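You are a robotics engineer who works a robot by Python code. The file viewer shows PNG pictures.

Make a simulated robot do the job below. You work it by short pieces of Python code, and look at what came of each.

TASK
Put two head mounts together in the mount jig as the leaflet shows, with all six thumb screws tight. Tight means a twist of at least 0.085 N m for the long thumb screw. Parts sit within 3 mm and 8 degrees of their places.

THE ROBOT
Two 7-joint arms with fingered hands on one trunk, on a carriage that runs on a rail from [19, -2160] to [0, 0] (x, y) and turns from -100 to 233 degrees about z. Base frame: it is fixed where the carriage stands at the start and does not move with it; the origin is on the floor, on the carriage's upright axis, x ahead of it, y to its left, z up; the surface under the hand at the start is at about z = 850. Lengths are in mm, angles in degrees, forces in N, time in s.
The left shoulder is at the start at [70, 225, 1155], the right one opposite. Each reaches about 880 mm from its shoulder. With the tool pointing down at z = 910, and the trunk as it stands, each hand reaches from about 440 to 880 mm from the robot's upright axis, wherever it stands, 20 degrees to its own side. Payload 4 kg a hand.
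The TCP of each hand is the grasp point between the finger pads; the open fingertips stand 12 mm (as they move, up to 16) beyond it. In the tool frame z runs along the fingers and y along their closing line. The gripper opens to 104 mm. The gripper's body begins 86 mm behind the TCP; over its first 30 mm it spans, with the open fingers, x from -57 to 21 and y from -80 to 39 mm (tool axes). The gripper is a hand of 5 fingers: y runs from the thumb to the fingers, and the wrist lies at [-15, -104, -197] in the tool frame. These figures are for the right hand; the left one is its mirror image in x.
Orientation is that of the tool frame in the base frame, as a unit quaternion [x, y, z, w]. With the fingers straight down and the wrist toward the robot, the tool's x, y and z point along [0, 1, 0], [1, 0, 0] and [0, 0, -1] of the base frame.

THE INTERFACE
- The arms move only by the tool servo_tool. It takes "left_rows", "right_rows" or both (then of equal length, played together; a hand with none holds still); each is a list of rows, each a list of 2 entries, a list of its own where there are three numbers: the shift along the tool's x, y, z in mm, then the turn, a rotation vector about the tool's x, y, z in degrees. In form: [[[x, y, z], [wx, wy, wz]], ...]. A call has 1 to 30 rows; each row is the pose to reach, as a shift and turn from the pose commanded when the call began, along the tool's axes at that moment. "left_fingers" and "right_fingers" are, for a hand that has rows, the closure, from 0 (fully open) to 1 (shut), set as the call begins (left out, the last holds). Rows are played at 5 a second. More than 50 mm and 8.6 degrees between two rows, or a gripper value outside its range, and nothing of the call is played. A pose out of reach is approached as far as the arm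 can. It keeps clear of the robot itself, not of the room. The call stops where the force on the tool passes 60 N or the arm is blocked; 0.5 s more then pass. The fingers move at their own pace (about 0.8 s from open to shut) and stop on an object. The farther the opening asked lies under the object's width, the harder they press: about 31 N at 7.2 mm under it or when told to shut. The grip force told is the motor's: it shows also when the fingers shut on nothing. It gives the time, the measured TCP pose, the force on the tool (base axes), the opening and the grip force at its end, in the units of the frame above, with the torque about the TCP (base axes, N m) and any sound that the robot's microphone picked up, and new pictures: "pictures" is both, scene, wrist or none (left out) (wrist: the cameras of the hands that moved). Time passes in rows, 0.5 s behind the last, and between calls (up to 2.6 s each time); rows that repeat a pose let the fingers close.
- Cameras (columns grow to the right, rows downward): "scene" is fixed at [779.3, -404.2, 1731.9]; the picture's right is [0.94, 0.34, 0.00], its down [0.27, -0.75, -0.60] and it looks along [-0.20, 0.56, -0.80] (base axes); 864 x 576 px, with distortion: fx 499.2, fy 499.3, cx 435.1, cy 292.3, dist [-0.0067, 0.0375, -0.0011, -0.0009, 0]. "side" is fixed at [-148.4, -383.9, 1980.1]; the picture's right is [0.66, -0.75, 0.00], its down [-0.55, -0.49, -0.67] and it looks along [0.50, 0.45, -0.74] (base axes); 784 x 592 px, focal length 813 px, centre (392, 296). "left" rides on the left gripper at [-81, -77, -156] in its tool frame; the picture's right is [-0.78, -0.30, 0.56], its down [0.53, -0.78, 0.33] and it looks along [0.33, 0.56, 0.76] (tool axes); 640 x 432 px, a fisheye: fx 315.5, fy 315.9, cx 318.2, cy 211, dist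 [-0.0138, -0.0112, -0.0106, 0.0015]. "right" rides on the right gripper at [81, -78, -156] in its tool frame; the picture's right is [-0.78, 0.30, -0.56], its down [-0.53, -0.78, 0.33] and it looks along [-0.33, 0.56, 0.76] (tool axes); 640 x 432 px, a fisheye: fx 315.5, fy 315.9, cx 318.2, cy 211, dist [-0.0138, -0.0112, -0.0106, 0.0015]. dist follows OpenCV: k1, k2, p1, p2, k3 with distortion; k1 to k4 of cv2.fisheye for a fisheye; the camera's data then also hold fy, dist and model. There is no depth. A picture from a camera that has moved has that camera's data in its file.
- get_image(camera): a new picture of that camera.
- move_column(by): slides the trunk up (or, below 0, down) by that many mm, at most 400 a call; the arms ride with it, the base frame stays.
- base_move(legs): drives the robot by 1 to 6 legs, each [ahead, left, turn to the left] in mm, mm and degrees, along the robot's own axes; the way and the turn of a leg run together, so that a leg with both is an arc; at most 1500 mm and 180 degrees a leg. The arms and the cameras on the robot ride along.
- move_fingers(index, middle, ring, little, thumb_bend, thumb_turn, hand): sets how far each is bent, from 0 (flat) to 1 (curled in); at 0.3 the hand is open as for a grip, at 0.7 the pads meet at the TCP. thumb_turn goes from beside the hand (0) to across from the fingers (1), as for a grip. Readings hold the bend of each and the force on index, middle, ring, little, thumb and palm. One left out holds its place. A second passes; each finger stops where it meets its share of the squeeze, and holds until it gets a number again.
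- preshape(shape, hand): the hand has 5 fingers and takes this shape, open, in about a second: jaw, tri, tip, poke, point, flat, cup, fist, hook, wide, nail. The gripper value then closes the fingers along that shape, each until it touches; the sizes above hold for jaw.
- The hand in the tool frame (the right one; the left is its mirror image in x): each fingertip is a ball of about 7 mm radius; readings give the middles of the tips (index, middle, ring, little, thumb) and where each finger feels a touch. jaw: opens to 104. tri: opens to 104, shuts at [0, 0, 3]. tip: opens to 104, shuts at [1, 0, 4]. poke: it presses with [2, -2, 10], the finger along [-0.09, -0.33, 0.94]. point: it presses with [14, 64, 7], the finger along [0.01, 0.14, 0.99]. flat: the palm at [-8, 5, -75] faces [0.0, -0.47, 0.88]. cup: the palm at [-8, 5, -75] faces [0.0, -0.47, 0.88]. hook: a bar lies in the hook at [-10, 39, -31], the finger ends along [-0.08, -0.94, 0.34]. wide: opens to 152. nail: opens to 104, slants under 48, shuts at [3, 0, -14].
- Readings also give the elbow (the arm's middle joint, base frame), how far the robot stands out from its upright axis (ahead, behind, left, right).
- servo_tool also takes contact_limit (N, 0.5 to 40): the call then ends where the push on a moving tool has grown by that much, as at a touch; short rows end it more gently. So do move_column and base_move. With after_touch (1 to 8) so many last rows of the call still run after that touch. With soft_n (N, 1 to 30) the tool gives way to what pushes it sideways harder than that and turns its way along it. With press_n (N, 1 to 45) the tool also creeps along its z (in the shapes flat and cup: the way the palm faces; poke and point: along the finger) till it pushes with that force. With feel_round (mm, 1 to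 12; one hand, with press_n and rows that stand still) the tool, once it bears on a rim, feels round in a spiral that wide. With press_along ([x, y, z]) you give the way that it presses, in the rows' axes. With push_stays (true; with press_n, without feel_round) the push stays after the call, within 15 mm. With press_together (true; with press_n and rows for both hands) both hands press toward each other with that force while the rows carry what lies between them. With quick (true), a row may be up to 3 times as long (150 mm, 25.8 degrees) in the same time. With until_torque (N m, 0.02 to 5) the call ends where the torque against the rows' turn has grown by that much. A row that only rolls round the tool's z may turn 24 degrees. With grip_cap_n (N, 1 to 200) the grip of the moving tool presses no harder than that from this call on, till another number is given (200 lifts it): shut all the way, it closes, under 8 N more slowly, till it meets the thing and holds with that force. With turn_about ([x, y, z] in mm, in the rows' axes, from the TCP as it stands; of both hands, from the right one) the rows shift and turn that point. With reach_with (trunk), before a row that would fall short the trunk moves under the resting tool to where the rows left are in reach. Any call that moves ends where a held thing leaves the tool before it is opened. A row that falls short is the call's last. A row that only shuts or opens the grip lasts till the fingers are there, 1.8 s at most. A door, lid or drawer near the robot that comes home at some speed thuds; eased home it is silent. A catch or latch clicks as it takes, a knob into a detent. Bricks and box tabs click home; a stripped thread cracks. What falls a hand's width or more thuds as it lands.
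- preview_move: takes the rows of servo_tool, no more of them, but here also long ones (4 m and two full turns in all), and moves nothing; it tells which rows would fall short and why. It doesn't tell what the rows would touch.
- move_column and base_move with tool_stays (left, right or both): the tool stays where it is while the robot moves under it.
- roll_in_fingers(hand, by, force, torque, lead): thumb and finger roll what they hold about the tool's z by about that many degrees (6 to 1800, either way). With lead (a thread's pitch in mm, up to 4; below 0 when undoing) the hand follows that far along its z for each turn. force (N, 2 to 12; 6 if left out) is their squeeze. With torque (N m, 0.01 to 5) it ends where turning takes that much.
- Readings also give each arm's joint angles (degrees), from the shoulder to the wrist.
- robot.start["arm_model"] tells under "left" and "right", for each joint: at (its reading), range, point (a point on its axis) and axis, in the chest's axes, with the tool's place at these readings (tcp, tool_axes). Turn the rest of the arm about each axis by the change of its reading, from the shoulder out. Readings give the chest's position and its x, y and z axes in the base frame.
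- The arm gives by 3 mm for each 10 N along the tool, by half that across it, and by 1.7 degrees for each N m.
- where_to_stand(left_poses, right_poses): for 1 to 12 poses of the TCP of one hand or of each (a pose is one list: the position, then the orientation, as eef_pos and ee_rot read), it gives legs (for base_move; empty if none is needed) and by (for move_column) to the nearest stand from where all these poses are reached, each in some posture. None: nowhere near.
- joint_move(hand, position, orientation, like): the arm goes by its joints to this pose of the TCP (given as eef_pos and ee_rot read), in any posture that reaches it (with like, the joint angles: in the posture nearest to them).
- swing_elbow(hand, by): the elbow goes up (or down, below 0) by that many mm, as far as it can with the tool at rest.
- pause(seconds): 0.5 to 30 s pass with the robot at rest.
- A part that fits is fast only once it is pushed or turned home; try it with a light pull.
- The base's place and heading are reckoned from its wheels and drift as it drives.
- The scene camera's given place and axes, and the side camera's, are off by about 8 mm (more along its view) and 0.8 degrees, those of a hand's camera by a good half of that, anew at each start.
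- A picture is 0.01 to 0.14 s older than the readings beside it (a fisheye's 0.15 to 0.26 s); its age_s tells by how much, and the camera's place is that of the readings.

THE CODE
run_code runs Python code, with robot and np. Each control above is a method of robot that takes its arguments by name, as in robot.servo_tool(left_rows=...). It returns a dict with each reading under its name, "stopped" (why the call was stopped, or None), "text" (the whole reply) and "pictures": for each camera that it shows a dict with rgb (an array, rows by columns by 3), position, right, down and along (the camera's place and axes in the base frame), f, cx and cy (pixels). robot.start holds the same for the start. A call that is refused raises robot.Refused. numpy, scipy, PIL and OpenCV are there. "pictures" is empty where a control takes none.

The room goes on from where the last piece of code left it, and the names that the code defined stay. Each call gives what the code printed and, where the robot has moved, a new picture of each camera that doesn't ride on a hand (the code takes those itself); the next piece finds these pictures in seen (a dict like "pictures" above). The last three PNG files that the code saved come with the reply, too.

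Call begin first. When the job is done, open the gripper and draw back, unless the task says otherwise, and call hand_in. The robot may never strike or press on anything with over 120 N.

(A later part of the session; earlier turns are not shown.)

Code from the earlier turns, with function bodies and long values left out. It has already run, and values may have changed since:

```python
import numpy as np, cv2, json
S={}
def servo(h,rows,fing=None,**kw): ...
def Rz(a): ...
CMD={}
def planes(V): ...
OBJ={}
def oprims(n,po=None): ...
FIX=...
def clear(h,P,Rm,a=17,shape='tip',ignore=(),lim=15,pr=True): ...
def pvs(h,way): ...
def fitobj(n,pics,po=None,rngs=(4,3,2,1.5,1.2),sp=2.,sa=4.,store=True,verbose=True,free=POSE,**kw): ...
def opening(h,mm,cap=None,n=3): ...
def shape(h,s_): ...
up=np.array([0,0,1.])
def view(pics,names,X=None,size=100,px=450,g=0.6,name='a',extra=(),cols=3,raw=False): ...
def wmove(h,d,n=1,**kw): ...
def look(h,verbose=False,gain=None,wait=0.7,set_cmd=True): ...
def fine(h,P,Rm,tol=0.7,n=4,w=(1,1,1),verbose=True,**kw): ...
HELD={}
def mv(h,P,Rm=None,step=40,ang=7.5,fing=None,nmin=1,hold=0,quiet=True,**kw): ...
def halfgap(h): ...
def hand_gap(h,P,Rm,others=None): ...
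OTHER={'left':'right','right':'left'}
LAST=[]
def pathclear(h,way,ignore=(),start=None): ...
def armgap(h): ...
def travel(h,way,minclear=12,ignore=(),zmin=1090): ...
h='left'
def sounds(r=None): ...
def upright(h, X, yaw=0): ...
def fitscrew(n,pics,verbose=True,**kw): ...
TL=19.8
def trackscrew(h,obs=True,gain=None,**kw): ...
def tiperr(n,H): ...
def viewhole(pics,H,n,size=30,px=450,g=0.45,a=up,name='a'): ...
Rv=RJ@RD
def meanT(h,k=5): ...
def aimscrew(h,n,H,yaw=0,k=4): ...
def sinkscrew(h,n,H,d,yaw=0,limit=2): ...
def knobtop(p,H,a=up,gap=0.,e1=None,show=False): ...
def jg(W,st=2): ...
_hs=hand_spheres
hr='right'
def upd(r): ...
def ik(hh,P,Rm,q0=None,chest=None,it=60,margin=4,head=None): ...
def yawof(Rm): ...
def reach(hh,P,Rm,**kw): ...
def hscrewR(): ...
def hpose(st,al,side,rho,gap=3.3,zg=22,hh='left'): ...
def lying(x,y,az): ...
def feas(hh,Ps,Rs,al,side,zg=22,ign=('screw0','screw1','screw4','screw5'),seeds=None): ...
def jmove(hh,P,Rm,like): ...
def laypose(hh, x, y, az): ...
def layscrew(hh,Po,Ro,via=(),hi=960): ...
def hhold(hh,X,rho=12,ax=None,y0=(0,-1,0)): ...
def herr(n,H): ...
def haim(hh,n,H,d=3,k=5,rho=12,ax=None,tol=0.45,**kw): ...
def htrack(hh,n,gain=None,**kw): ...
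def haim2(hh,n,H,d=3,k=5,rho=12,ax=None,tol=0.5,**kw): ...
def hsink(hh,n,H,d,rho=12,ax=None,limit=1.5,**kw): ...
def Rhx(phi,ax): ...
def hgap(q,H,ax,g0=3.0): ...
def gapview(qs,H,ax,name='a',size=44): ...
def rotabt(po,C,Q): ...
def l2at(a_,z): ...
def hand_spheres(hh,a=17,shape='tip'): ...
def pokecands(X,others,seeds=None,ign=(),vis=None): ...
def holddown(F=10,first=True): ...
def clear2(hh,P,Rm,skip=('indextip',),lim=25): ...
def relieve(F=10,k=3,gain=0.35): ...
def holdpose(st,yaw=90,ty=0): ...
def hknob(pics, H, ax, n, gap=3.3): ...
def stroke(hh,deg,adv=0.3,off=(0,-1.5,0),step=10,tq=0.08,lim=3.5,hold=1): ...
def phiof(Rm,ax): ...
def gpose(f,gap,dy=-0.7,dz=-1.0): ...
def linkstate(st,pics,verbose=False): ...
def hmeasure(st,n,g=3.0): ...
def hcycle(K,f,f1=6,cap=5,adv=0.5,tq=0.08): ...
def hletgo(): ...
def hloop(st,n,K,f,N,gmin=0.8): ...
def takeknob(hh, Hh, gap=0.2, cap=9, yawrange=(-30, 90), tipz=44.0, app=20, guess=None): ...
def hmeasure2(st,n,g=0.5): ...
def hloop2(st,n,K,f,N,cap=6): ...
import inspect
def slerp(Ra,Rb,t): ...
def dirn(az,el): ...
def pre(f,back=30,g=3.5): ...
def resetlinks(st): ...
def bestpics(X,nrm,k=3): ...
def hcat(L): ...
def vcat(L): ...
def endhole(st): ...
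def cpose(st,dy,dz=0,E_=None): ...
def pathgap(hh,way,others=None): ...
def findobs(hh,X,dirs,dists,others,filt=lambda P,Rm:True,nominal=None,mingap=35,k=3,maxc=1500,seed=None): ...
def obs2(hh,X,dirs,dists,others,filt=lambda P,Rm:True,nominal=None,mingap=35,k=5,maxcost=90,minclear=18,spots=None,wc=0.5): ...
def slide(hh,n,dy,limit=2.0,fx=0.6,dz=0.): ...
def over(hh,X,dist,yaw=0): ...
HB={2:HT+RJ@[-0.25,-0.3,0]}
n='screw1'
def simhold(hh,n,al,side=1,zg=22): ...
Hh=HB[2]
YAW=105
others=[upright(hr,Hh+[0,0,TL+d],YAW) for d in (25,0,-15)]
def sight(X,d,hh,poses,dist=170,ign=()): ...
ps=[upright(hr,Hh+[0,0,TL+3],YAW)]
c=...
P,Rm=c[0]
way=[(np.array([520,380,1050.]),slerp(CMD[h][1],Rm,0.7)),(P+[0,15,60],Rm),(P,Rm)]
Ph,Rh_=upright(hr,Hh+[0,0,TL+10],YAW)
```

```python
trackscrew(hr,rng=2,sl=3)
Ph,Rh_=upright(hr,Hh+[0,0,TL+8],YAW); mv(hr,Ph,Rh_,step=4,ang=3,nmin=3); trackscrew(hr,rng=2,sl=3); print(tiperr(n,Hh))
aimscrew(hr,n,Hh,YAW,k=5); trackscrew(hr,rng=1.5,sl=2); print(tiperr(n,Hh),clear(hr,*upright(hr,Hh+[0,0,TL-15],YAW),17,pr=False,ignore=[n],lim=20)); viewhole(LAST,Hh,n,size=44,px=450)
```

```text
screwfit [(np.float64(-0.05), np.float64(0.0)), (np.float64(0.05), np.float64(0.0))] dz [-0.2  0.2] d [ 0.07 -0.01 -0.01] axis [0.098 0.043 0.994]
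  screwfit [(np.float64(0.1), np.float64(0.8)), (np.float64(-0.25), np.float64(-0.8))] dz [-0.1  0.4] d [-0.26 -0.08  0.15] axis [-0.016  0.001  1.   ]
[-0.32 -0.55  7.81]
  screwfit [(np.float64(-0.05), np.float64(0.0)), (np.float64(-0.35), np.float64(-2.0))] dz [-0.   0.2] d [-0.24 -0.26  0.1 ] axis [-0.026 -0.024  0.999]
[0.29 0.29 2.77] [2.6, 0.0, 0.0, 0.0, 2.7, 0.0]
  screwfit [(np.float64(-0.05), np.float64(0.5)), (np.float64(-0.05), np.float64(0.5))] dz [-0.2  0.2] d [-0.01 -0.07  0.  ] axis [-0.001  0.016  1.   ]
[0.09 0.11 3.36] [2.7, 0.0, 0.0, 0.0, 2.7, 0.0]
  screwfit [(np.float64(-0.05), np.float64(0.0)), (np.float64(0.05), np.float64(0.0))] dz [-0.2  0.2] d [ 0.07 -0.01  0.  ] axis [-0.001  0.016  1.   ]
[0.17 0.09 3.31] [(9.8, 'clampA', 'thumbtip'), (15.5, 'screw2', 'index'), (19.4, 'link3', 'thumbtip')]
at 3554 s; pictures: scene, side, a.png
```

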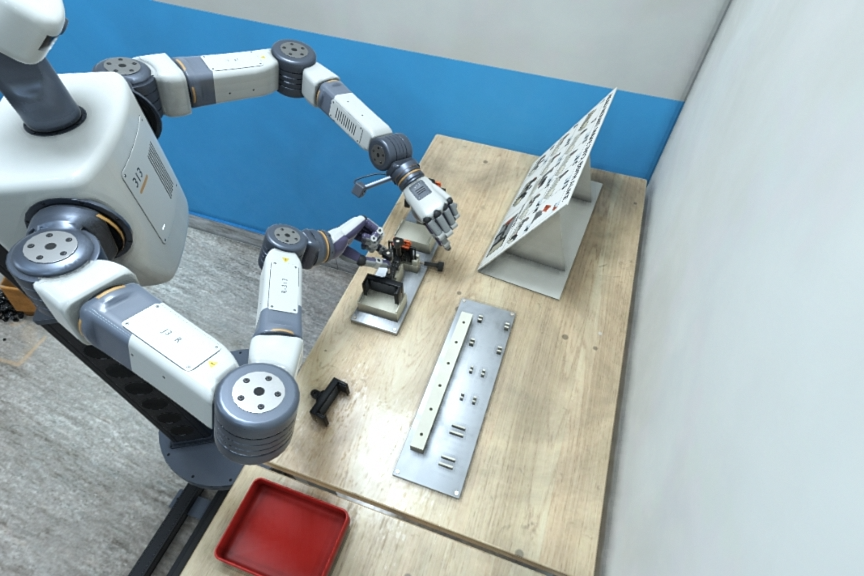

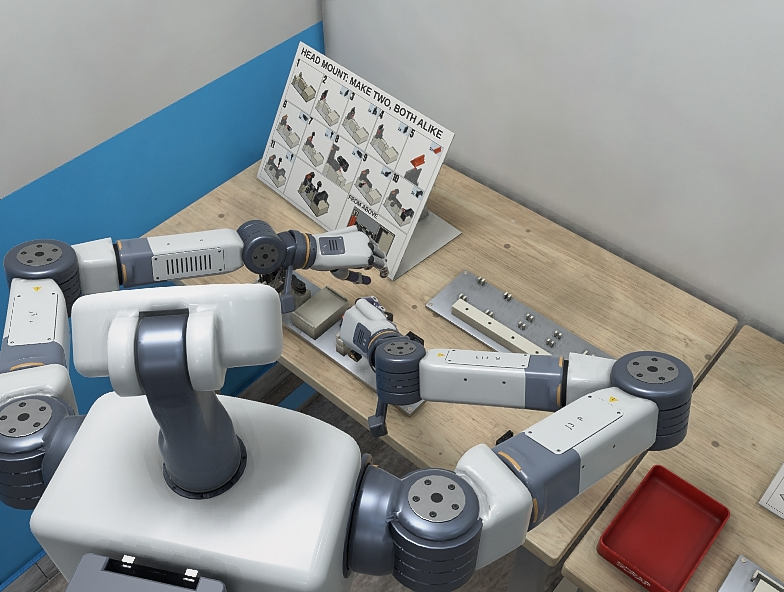

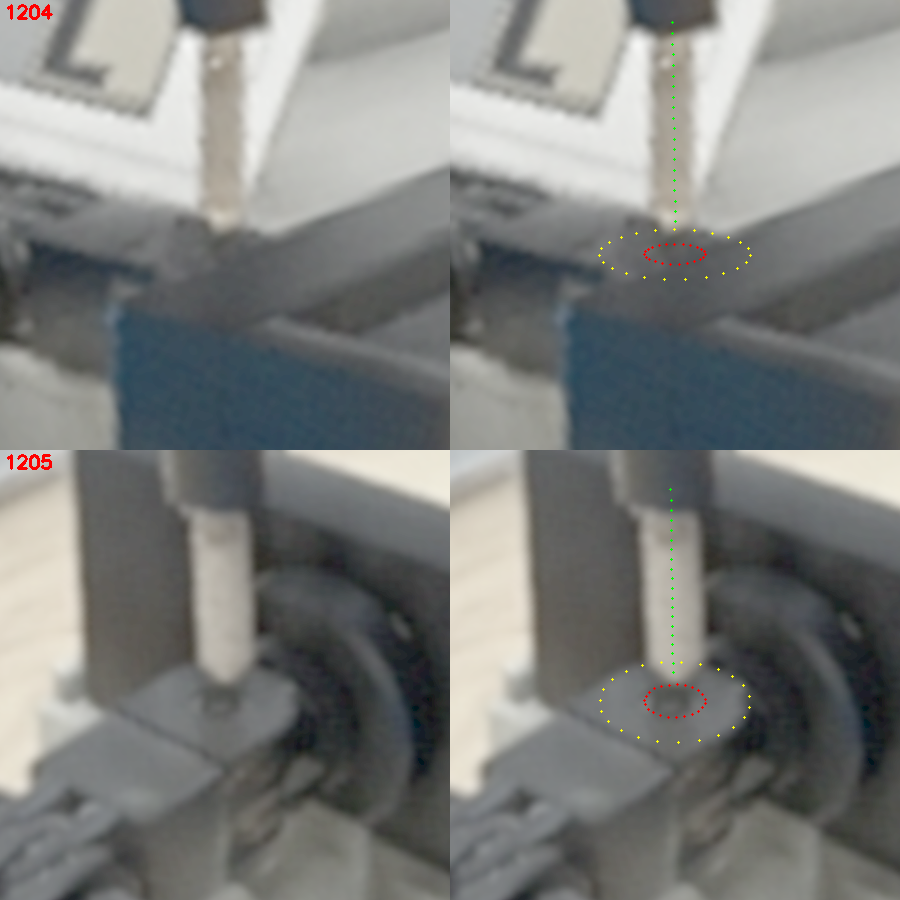

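```python
Hh=HB[2]+np.array([0.23,0.2,0])
p=sinkscrew(hr,n,Hh,5,YAW); q=look(h,wait=0.5); ims=[q]
if tiperr(n,Hh)[2]<-3.5:
    p=sinkscrew(hr,n,Hh,13,YAW); q=look(h,wait=0.5); ims.append(q)
print(meanT(hr,4)); view(ims,[],X=Hh+[0,0,10],size=70,px=500,raw=True,cols=2)
```

```text
[-0.47 -0.08 -5.2 ] [0.6, 0.5, -1.3] [2.7, 0.0, 0.1, 0.0, 2.6, 0.0]
[ -0.4    0.04 -13.01] [0.3, 0.0, 0.5] [2.6, 0.1, 0.1, 0.0, 2.5, 0.0]
(array([ 0.005, -0.007,  0.017]), array([ 0.2,  0.2, -0.4]))
at 3562 s; pictures: scene, side, a.png
```

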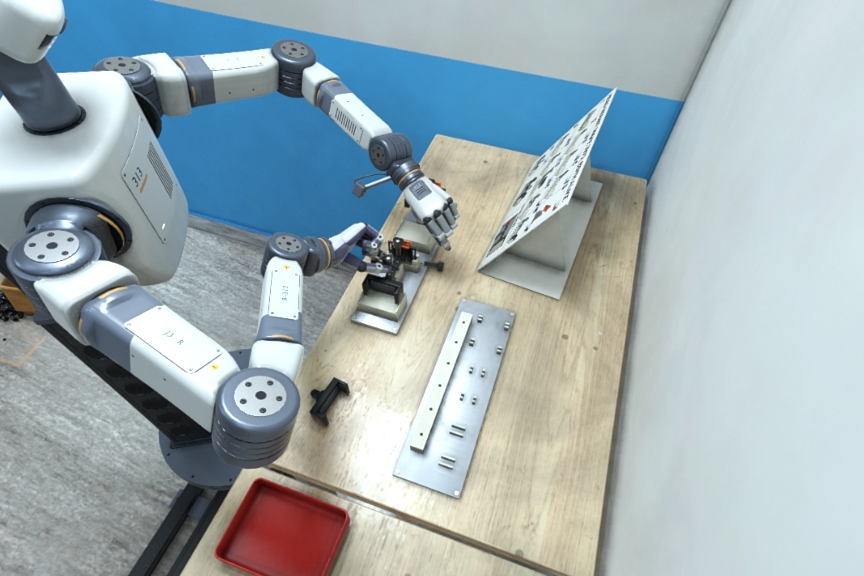

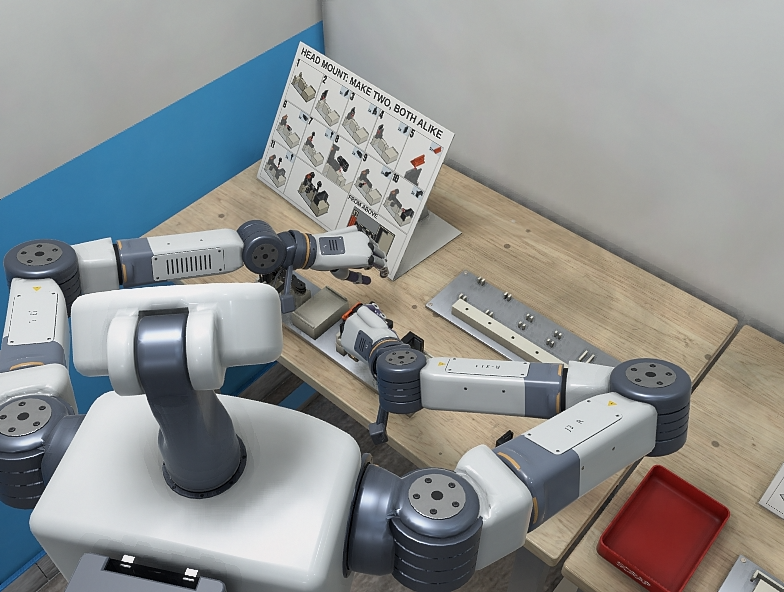

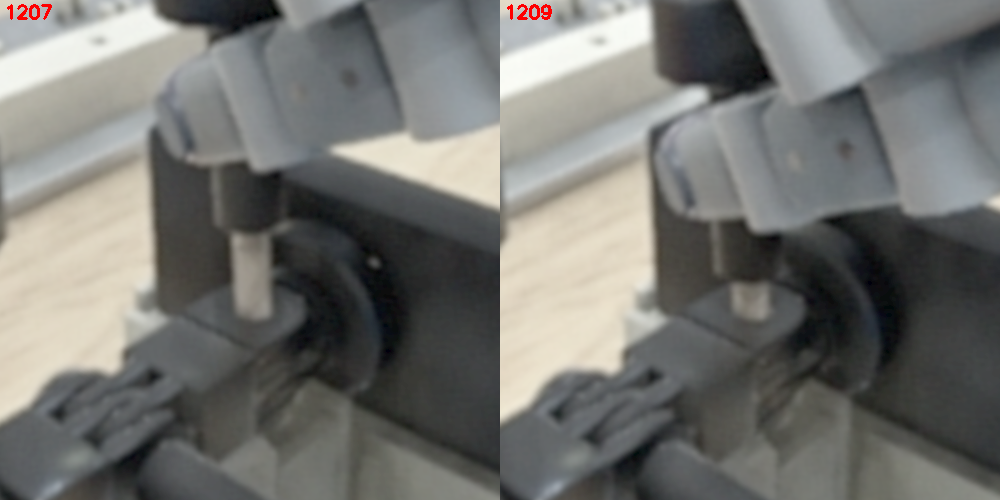

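```python
p=sinkscrew(hr,n,Hh,15.5,YAW,limit=1.8)
P0,R0_=CMD[hr]; b=-R0_[:,2]*[1,1,0]; b/=np.linalg.norm(b); print(b)
for d in (0,5,10,15,20,30,40): print(d,clear(hr,P0+b*d+up*max(0,d-15)*0.5,R0_,18.5,pr=False,lim=12))
```

```text
[resync] err 0.8 mm 0.2 deg pos [478.7 186.8 948.7] F [-0.9, -1.0, 2.3] T [0.05, -0.02, 0.0] stopped in row 3 (right hand): the force on the tool changed by as much as was asked; the commanded 
[ -0.49  -0.39 -15.41] [-0.6, -0.4, 1.9] [2.5, 0.0, 0.0, 0.0, 2.7, 0.1]
[-0.959 -0.283  0.   ]
0 [(1.9, 'screw1', 'thumbtip'), (9.3, 'clampA', 'thumbtip')]
5 [(1.9, 'screw1', 'thumbtip'), (9.3, 'clampA', 'thumbtip')]
10 [(4.1, 'screw1', 'thumbtip'), (9.3, 'clampA', 'thumbtip')]
15 [(6.5, 'screw1', 'thumbtip'), (9.3, 'clampA', 'thumbtip')]
20 [(9.3, 'screw1', 'thumbtip'), (11.8, 'clampA', 'thumbtip')]
30 []
40 []
at 3565 s; pictures: scene, side
```

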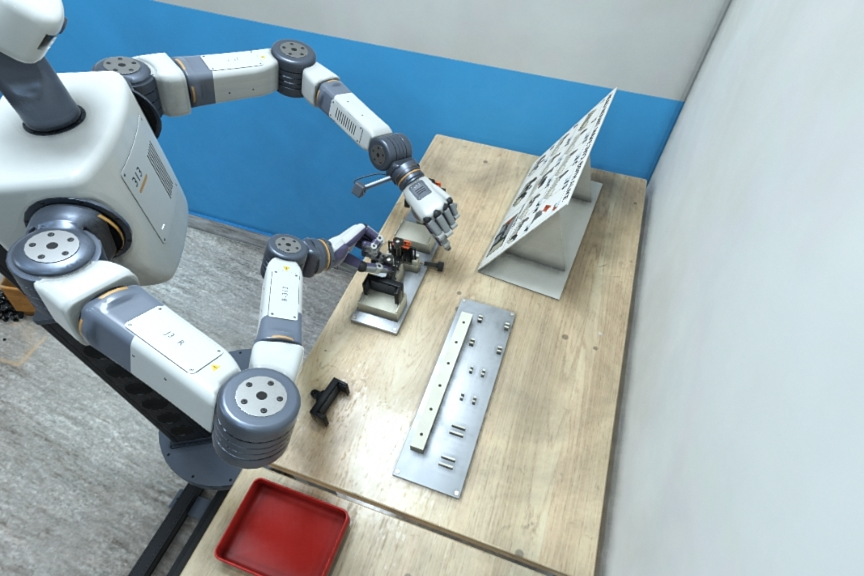

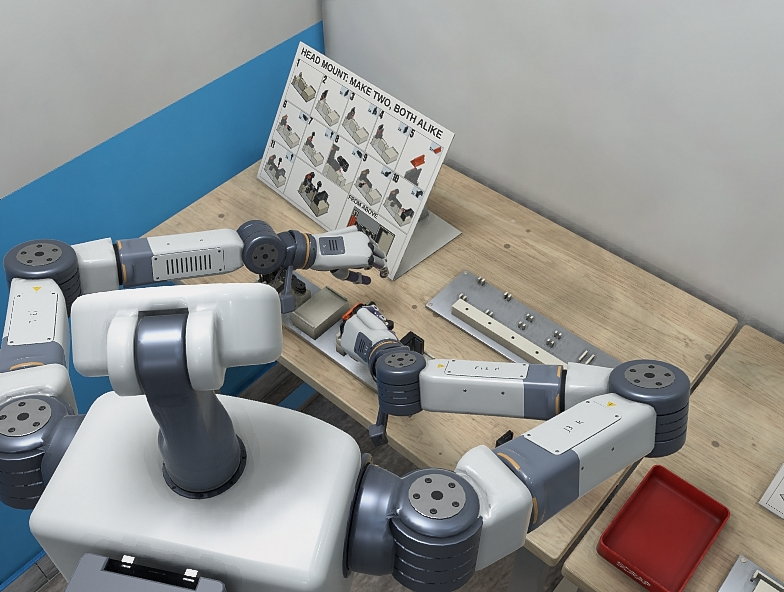

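```python
wmove(hr,[0,0,0.3],2); r=opening(hr,10,n=3); r=opening(hr,26,n=3); print(S['right_finger forces'],sounds(r)); HELD.pop(hr)
r=mv(hr,CMD[hr][0]+b*18,step=3,contact_limit=2); r=wmove(hr,b*22+up*15,3); print(sounds(r))
p=look(hr,gain=1); q=look(h,wait=0.5); OBJ[n]=(Hh+[0,0,4],OBJ[n][1]); fitscrew(n,[p,q],rng=2,sl=4); print(jg(OBJ[n][0],2),OBJ[n][0]-Hh)
view([p,q],[n],X=Hh+[0,0,20],size=80,px=480,raw=True,cols=4)
```

```text
[0.0, 0.0, 0.1, 0.0, 0.0, 0.0] []
[]
  screwfit [(np.float64(-0.6), np.float64(-3.7)), (np.float64(1.65), np.float64(1.2))] dz [-0.6  0.3] d [ 1.76  0.49 -0.14] axis [ 0.056 -0.036  0.998]
[  1.3 -72.6 923.2] [1.758 0.493 3.857]
at 3573 s; pictures: scene, side, a.png
```

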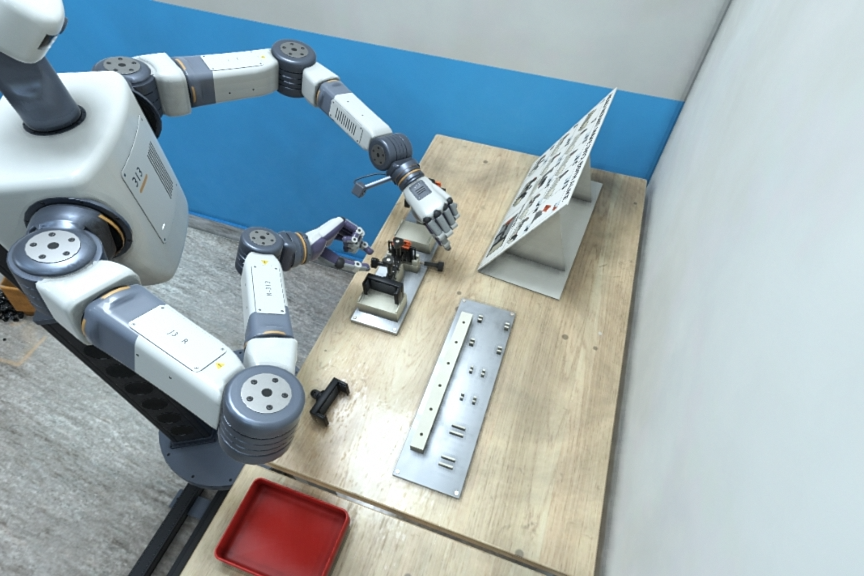

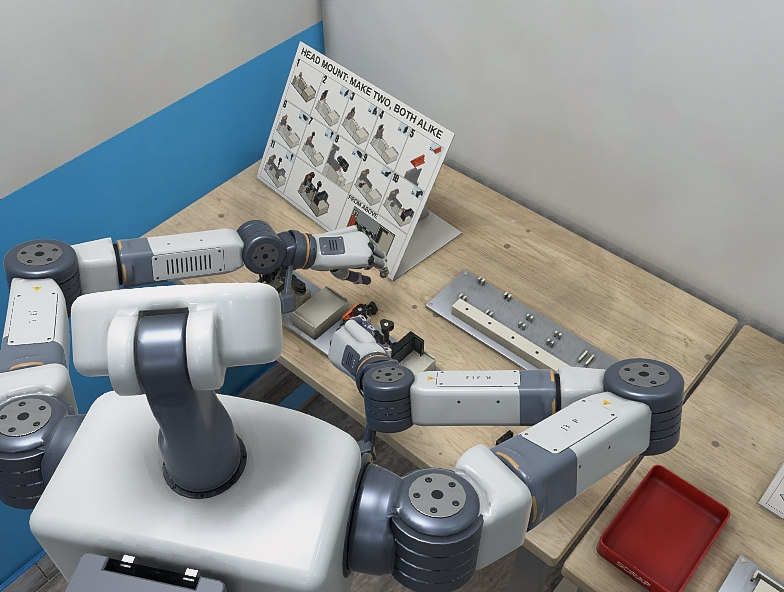

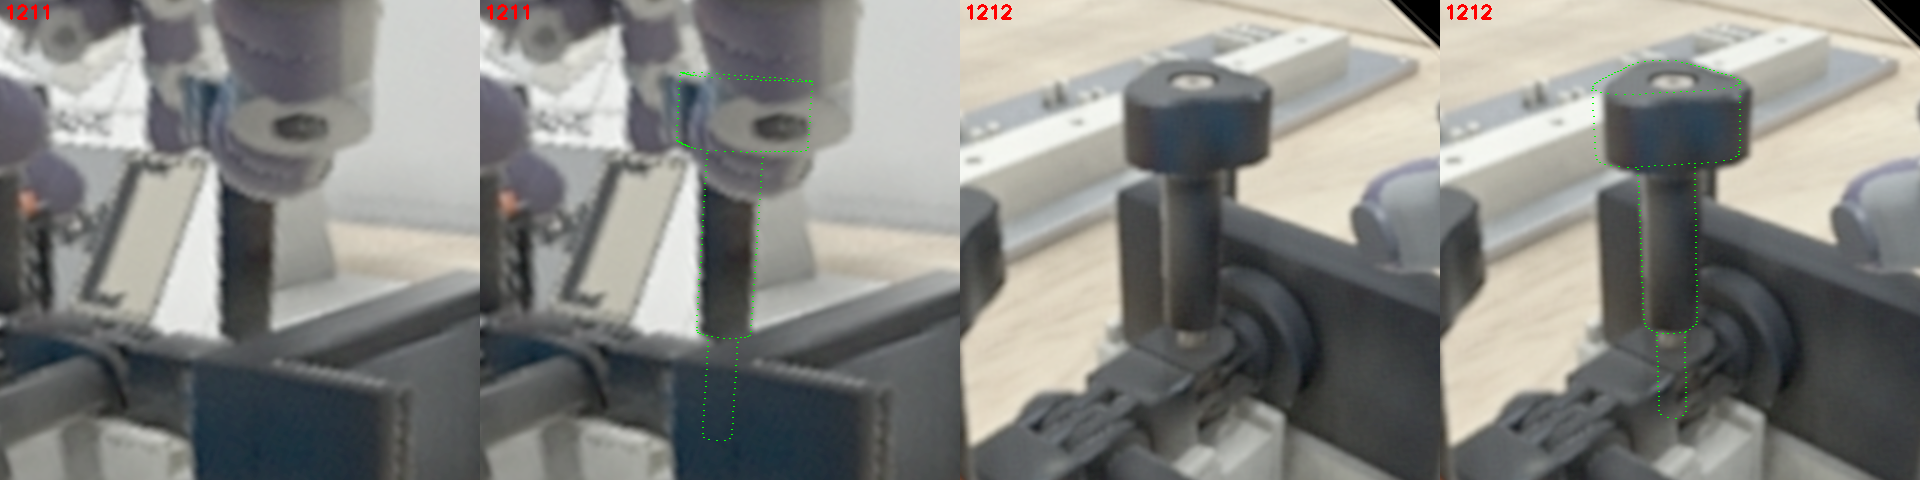

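```python
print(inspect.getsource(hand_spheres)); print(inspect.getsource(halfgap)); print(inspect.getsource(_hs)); 
P0,R0_=CMD[hr]
way=[(P0+[-10,-5,60],R0_),(Hh+[-10,-20,110],Rz(80)@Rv)]
print(pvs(hr,way),pathclear(hr,way),pathgap(hr,way))
```

```text
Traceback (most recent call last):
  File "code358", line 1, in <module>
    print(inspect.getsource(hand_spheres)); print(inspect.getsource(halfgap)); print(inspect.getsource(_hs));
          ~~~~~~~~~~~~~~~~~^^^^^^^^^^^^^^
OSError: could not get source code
at 3573 s; pictures: none, as the robot has not moved
```

```python
P0,R0_=CMD[hr]
way=[(P0+[-10,-5,60],R0_),(Hh+[-10,-20,110],Rz(80)@Rv)]
print(pvs(hr,way),pathclear(hr,way),pathgap(hr,way))
for yaw in range(-40,161,20):
    Rm=Rz(yaw)@Rv; P=Hh+[0,0,45]; q,ne,pts=ik(hr,P,Rm,it=60); print(yaw,np.round(q),round(ne,1),round(hand_gap(hr,P,Rm)),clear(hr,P,Rm,24,'tri',pr=False,ignore=[n],lim=20))
```

```text
(hh, a=17, shape='tip')
(3 rows) right hand would fall short: row 1 (row 1: joint 4 at its end (1 is at the shoulder); short by 16.0 mm and 0.0 degrees; another posture of the arm reaches the last pose; with reach_with the robot looks for a place from which the rows are in reach) (99,) 62.73386200181855
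-40 [  21.  -19.  -26.  110.  -56. -111.   61.] 64.0 33 [(18.5, 'screw2', 'thumb')]
-20 [  93.   20.  -98.  107.   64. -109.  133.] 0.0 36 []
0 [  79.   26.  -84.  114.   47. -110.  109.] 0.0 58 []
20 [  61.   28.  -64.  119.   33. -108.   77.] 0.1 53 []
40 [ 68.  37. -71. 121.  44. -88.  65.] 0.0 45 [(14.9, 'screw2', 'index')]
60 [ 76.  43. -79. 119.  56. -70.  47.] 0.0 42 [(4.5, 'screw2', 'index')]
80 [ 84.  46. -88. 114.  73. -54.  21.] 0.0 44 [(2.5, 'screw2', 'index')]
100 [  94.   45. -100.  107.   98.  -46.  -12.] 0.1 35 [(2.5, 'screw2', 'middle')]
120 [ 100.   40. -108.   99.  123.  -49.  -47.] 0.0 25 [(4.4, 'screw2', 'middle')]
140 [  97.   35. -105.   90.  131.  -62.  -70.] 0.0 27 [(14.3, 'screw2', 'middle')]
160 [  94.   30. -101.   81.  132.  -78.  -87.] 0.1 39 []
at 3573 s; pictures: scene, side
```

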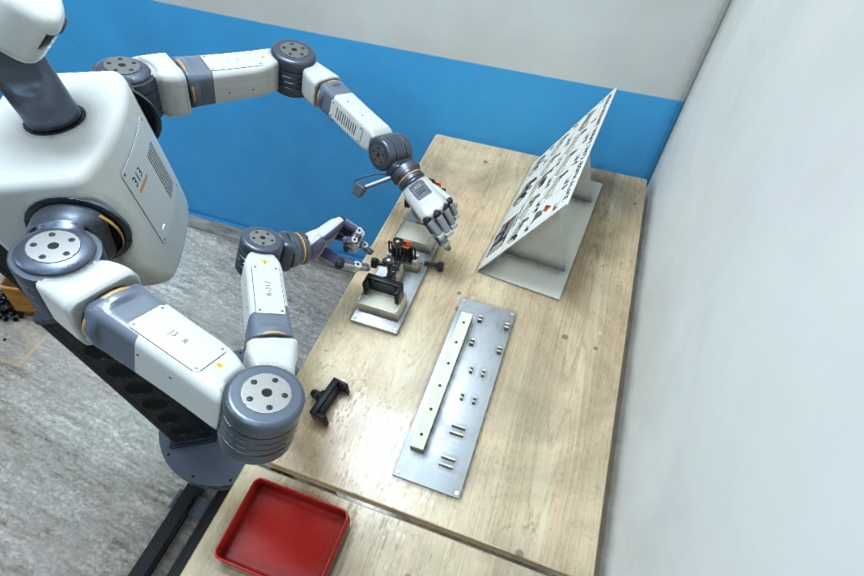

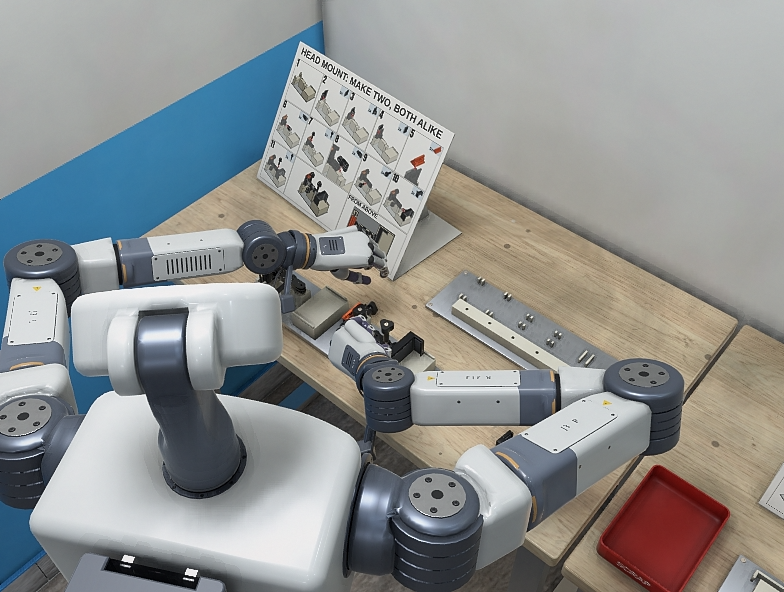

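```python
print(S['right_joint angles'],P0)
Rt_=Rz(80)@Rv
for way in ([(P0+[8,0,30],slerp(R0_,Rt_,0.15)),(P0+[25,0,70],slerp(R0_,Rt_,0.6)),(Hh+[0,-10,110],Rt_)],[(P0+[0,0,25],slerp(R0_,Rt_,0.3)),(P0+[10,0,60],slerp(R0_,Rt_,0.7)),(Hh+[0,-10,110],Rt_)]):
    t=pvs(hr,way); print(t,pathclear(hr,way),pathgap(hr,way))
    if t=='ok' and pathclear(hr,way)[0]>12: break
seq=[(Hh+[0,0,62],Rz(y_)@Rv) for y_ in (100,130)]+[(Hh+[0,0,46],Rz(y_)@Rv) for y_ in (130,100,70,40,10,-20)]
print(pvs(hr,way+seq))
```

```text
[76.2, 44.1, -101.9, 140.0, 2.2, -68.8, 19.4] [440.345 175.335 963.135]
ok (24.5, 'screw1', 'thumbtip', [448.0, 175.0, 993.0]) 54.82136123568918
ok
at 3573 s; pictures: scene, side
```

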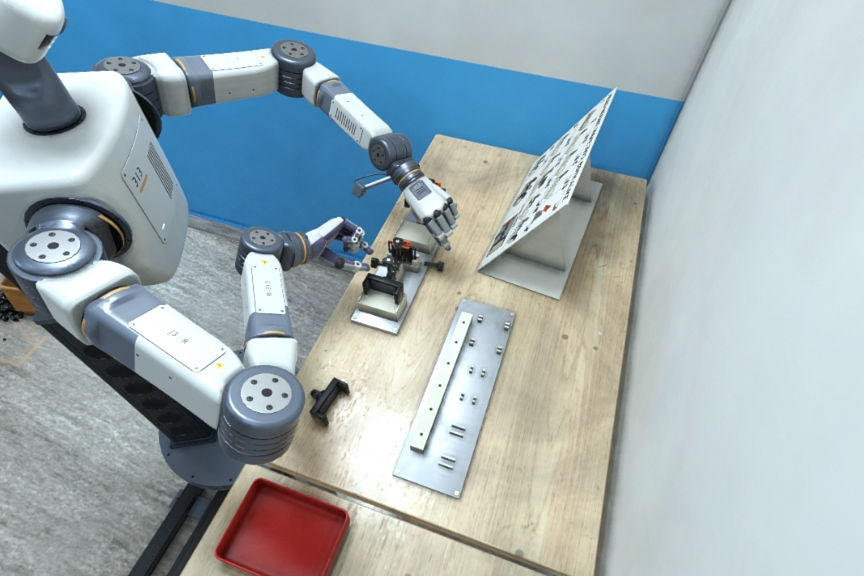

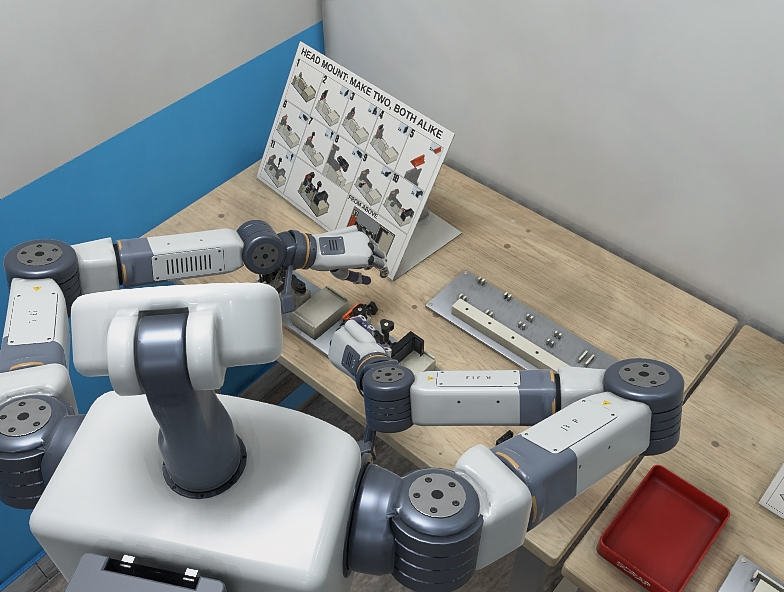

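```python
wmove(h,[-4,24,6],3); look(h,gain=1); print(clear(h,*CMD[h],halfgap(h),pr=False,lim=30),armgap(h),[round(hand_gap(hr,Hh+[0,0,45],Rz(y_)@Rv)) for y_ in(0,40,80,120,135)])
travel(hr,way,zmin=1120); shape(hr,'tri'); opening(hr,33)
mv(hr,Hh+[0,0,76],Rz(60)@Rv); p=look(hr,gain=1); Kc,la=knobtop(p,Hh,gap=3.9); q=look(h,wait=0.5); print(Kc-Hh,la)
OBJ[n]=(Hh+[0,0,3.9],Rz(la)); view([p,q],[n],X=Hh+[0,0,30],size=90,px=450,raw=True,cols=4)
```

```text
[] (53, 'screw3') [66, 67, 65, 45, 43]
  at [ 483.  176. 1029.] elbow [501.4, -247.0, 1189.9] clear (24.5, 'screw1', 'thumbtip') arm (206, 'screw1')
  knobtop centre [ 1.  -0.4] lobe 83.0 r0 10.2 sc 0.159
[ 1.003 -0.391 47.1  ] 83.0
at 3584 s; pictures: scene, side, a.png
```

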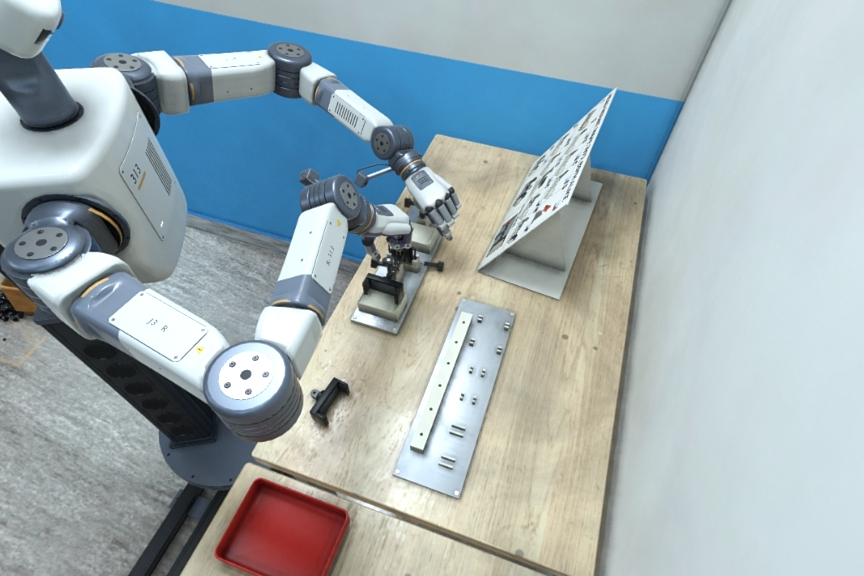

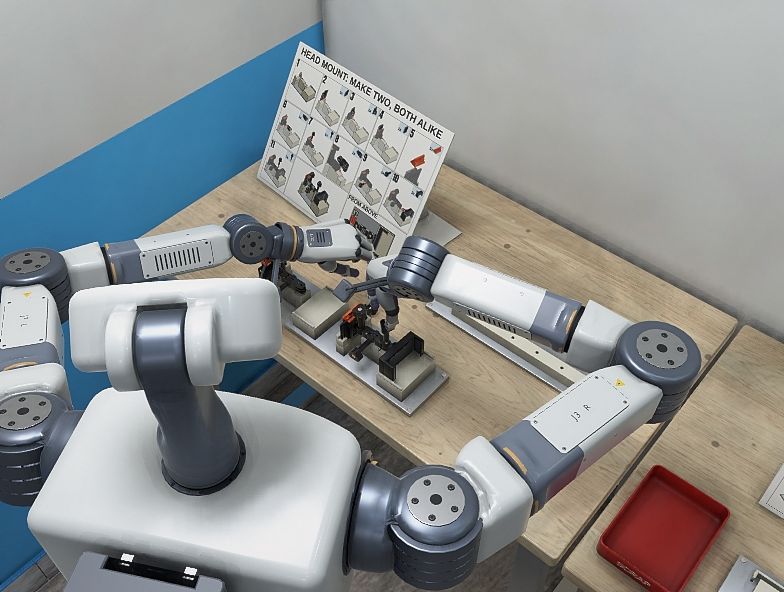

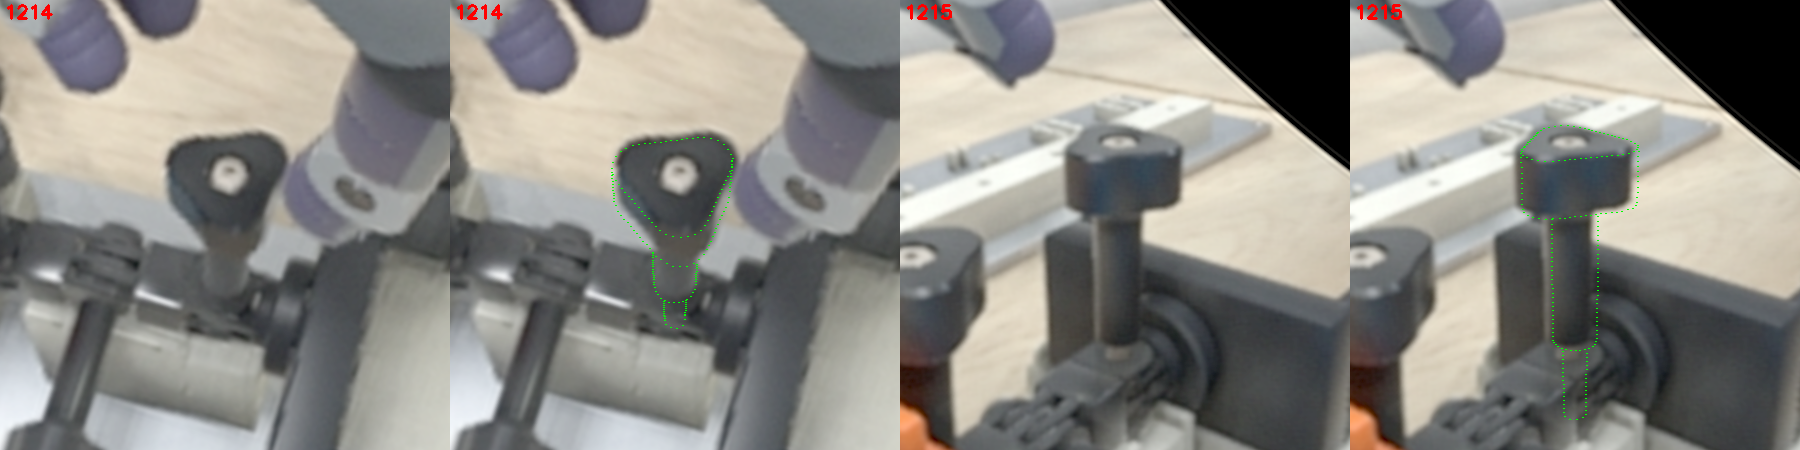

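```python
def vcycle(hh,Hh,C,la,gap,y1,cap=5,tq=0.07,tipz=43.,adv=None):
    Rm=Rz(la)@Rv; P=np.array([C[0],C[1],Hh[2]+tipz+gap])+Rm@[0,1.0,0]
    mv(hh,P+[0,0,17],Rm,ang=8); p=fine(hh,P+[0,0,15],Rm,tol=0.8,n=2); r=mv(hh,P,Rm,step=2.5,contact_limit=2)
    if r['stopped']: print('  touched on the way in'); return None
    p=look(hh); r=servo(hh,[[[0,0,0],[0,0,0]]]*8,1.0,grip_cap_n=cap); T,F=meanT(hh,2); tp=np.array(S[hh+'_fingertips'])[[0,1,4],:2]
    print('  grip e',np.round(p['Pt']-P,1),p['nm'],'F',np.round(F,1),'tips',tp.tolist(),S[hh+'_finger forces'])
    if np.linalg.norm(F)>2.5: return None
    d,r=stroke(hh,la-y1,adv=(la-y1)/360*0.8+0.15 if adv is None else adv,tq=tq); T,F=meanT(hh,3); print('  turned %.0f'%d,'twist %.3f'%T[2],'F',np.round(F,1),'tips',np.array(S[hh+'_fingertips'])[[0,1,4],:2].tolist(),sounds(r)); return d,r,T[2]
def vletgo(hh,op=33):
    opening(hh,S[hh+'_opening']+6,n=3); opening(hh,op,n=3); wmove(hh,[0,0,18],3)
def vmeasure(hh,n,Hh,gap,y1):
    p=look(hh,gain=1); q=look(OTHER[hh],wait=0.5); Kc,la=knobtop(p,Hh,gap=gap); OBJ[n]=(np.array([(Kc[0]+Hh[0])/2,(Kc[1]+Hh[1])/2,Hh[2]+gap]),Rz(la))
    fitobj(n,[p,q],sp=1.,sa=2.,verbose=False,dark=150,occ=FIX['jig']+oprims('link1')+oprims('link3')); g=OBJ[n][0][2]-Hh[2]; K=OBJ[n][0]+OBJ[n][1][:,2]*40
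    la=(la-(y1+12))%120+y1+12; LAST[:]=[p,q]; print('   gap %.1f'%g,'knob',np.round(K-Hh,1),'next yaw',la); return (K+Kc)/2,la,g
o=vcycle(hr,Hh,(Kc+Hh)/2,la,3.9,5)
if o and not o[1]['stopped']: vletgo(hr); C,la,gap=vmeasure(hr,n,Hh,3.7,5)
view(LAST,[n],X=Hh+[0,0,25],size=90,px=450,raw=True,cols=4); print(S['right_joint angles'])
```

```text
fine 1 e [-0.54  0.    0.44] ea [-0.22  0.16 -0.18] nm 182
  grip e [-0.2 -0.8  1.2] 173 F [ 0.4 -0.4  0.1] tips [[9.1, 10.4], [-9.1, 13.9], [-0.5, -15.8]] [1.5, 3.9, 0.0, 0.0, 5.2, 0.0]
  turned 78 twist 0.037 F [-0.3  0.1  0.7] tips [[9.1, 10.4], [-9.1, 15.2], [0.2, -14.9]] []
  knobtop centre [-0.2 -0.6] lobe 5.0 r0 10.2 sc 0.109
   gap 3.9 knob [ 0.1 -0.4 43.9] next yaw 125.0
[87.4, 28.1, -87.7, 115.7, 53.4, -104.2, 106.4]
at 3601 s; pictures: scene, side, a.png
```

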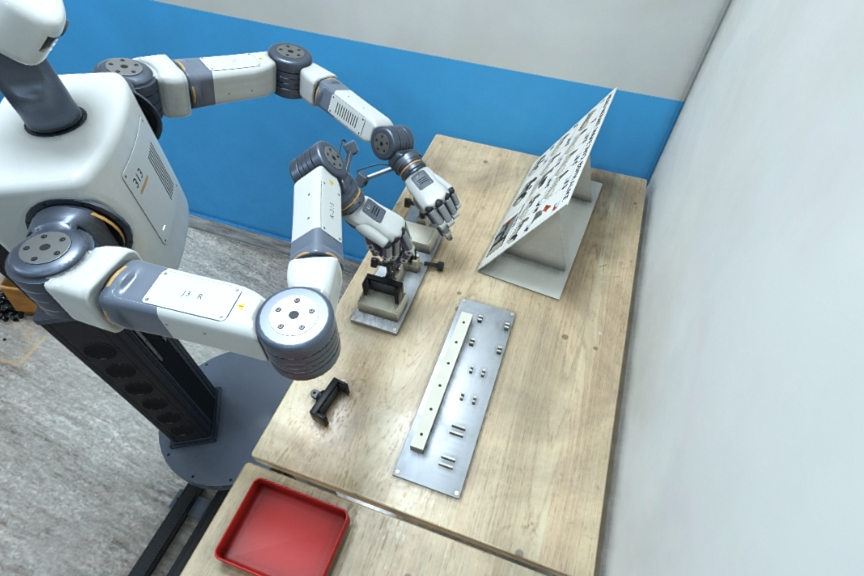

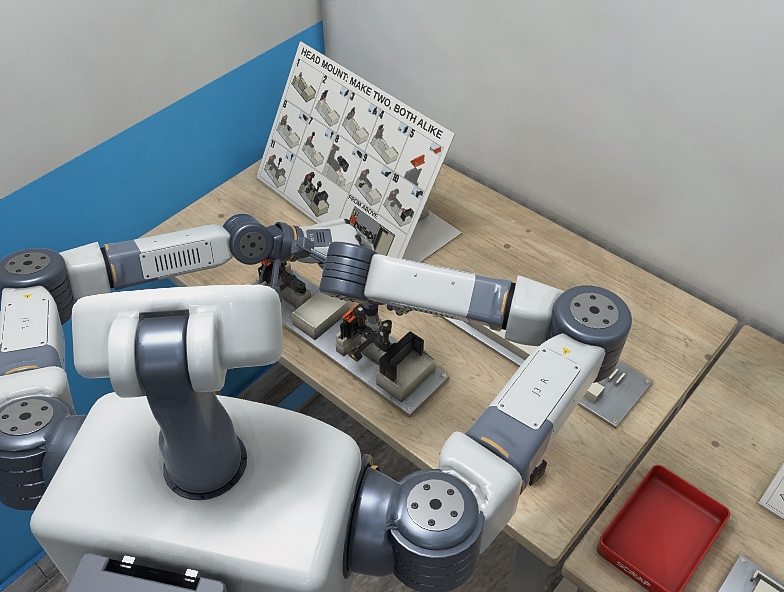

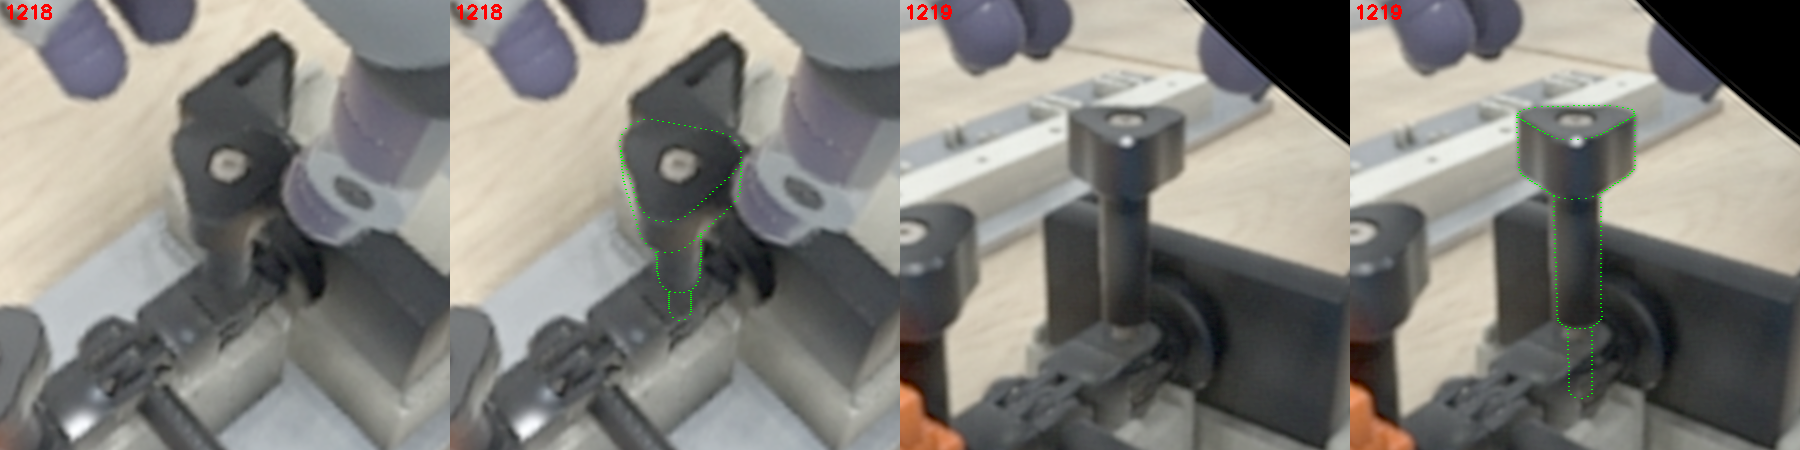

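```python
def vloop(hh,n,Hh,C,la,gap,N,y1=5,cap=5):
    qs=[]
    for i in range(N):
        o=vcycle(hh,Hh,C,la,gap,y1,cap=cap)
        if o is None: print('ABORT'); return C,la,gap,'abort',qs
        if o[1]['stopped'] or o[2]>0.06: print('RESIST at yaw %.0f'%yawof(CMD[hh][1])); return C,la,gap,'resist',qs
        vletgo(hh); C,la,gap=vmeasure(hh,n,Hh,max(gap-0.25,0),y1); qs.append(LAST[1]); gap=max(gap,0)
    return C,la,gap,'free',qs
q0=LAST[1]; C,la,gap,res,qs=vloop(hr,n,Hh,C,la,gap,3); print(res)
view([q0]+qs,[],X=Hh+[0,0,15],size=70,px=420,raw=True,cols=4)
```

```text
fine 2 e [ 0.44 -0.57 -0.85] ea [-0.19 -0.37  0.35] nm 335
  grip e [ 0.8 -0.1  0.1] 302 F [0.2 0.4 0.4] tips [[9.3, 15.0], [-8.8, 13.4], [0.0, -15.1]] [3.6, 2.6, 0.1, 0.0, 5.5, 0.0]
  turned 120 twist 0.037 F [-0.8  0.1  0.3] tips [[9.3, 15.0], [-8.4, 13.1], [0.0, -15.1]] []
  knobtop centre [-0.2  0.4] lobe 11.0 r0 10.2 sc 0.109
   gap 3.8 knob [ 0.2  0.4 43.8] next yaw 131.0
  fine 2 e [0.01 0.33 0.08] ea [ 0.36 -0.05 -0.17] nm 361
  grip e [ 0.1 -0.  -0.4] 342 F [-0.3 -0.4  0.2] tips [[9.4, 13.4], [-8.0, 13.1], [-1.2, -16.2]] [4.3, 3.5, 0.0, 0.0, 5.8, 0.0]
  turned 126 twist 0.013 F [-0.5 -0.2 -0.2] tips [[9.4, 13.4], [-8.9, 12.9], [-0.2, -15.9]] []
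  knobtop centre [-0.4  0.4] lobe 11.0 r0 10.2 sc 0.107
   gap 3.3 knob [ 0.2  0.  43.3] next yaw 131.0
  fine 2 e [0.67 0.19 0.79] ea [-0.09 -0.25  0.01] nm 377
  grip e [ 0.9 -0.5 -0.5] 358 F [ 0.2  0.  -0.6] tips [[8.3, 13.7], [-9.8, 13.1], [-0.2, -14.9]] [3.6, 2.0, 0.0, 0.0, 5.3, 0.1]
  turned 126 twist 0.020 F [-0.3  0.1  0.5] tips [[8.3, 13.7], [-8.9, 12.5], [-0.2, -14.9]] []
  knobtop centre [-0.6 -0.2] lobe 13.0 r0 10.2 sc 0.124
   gap 3.3 knob [-0.  -0.5 43.3] next yaw 133.0
free
at 3665 s; pictures: scene, side, a.png
```

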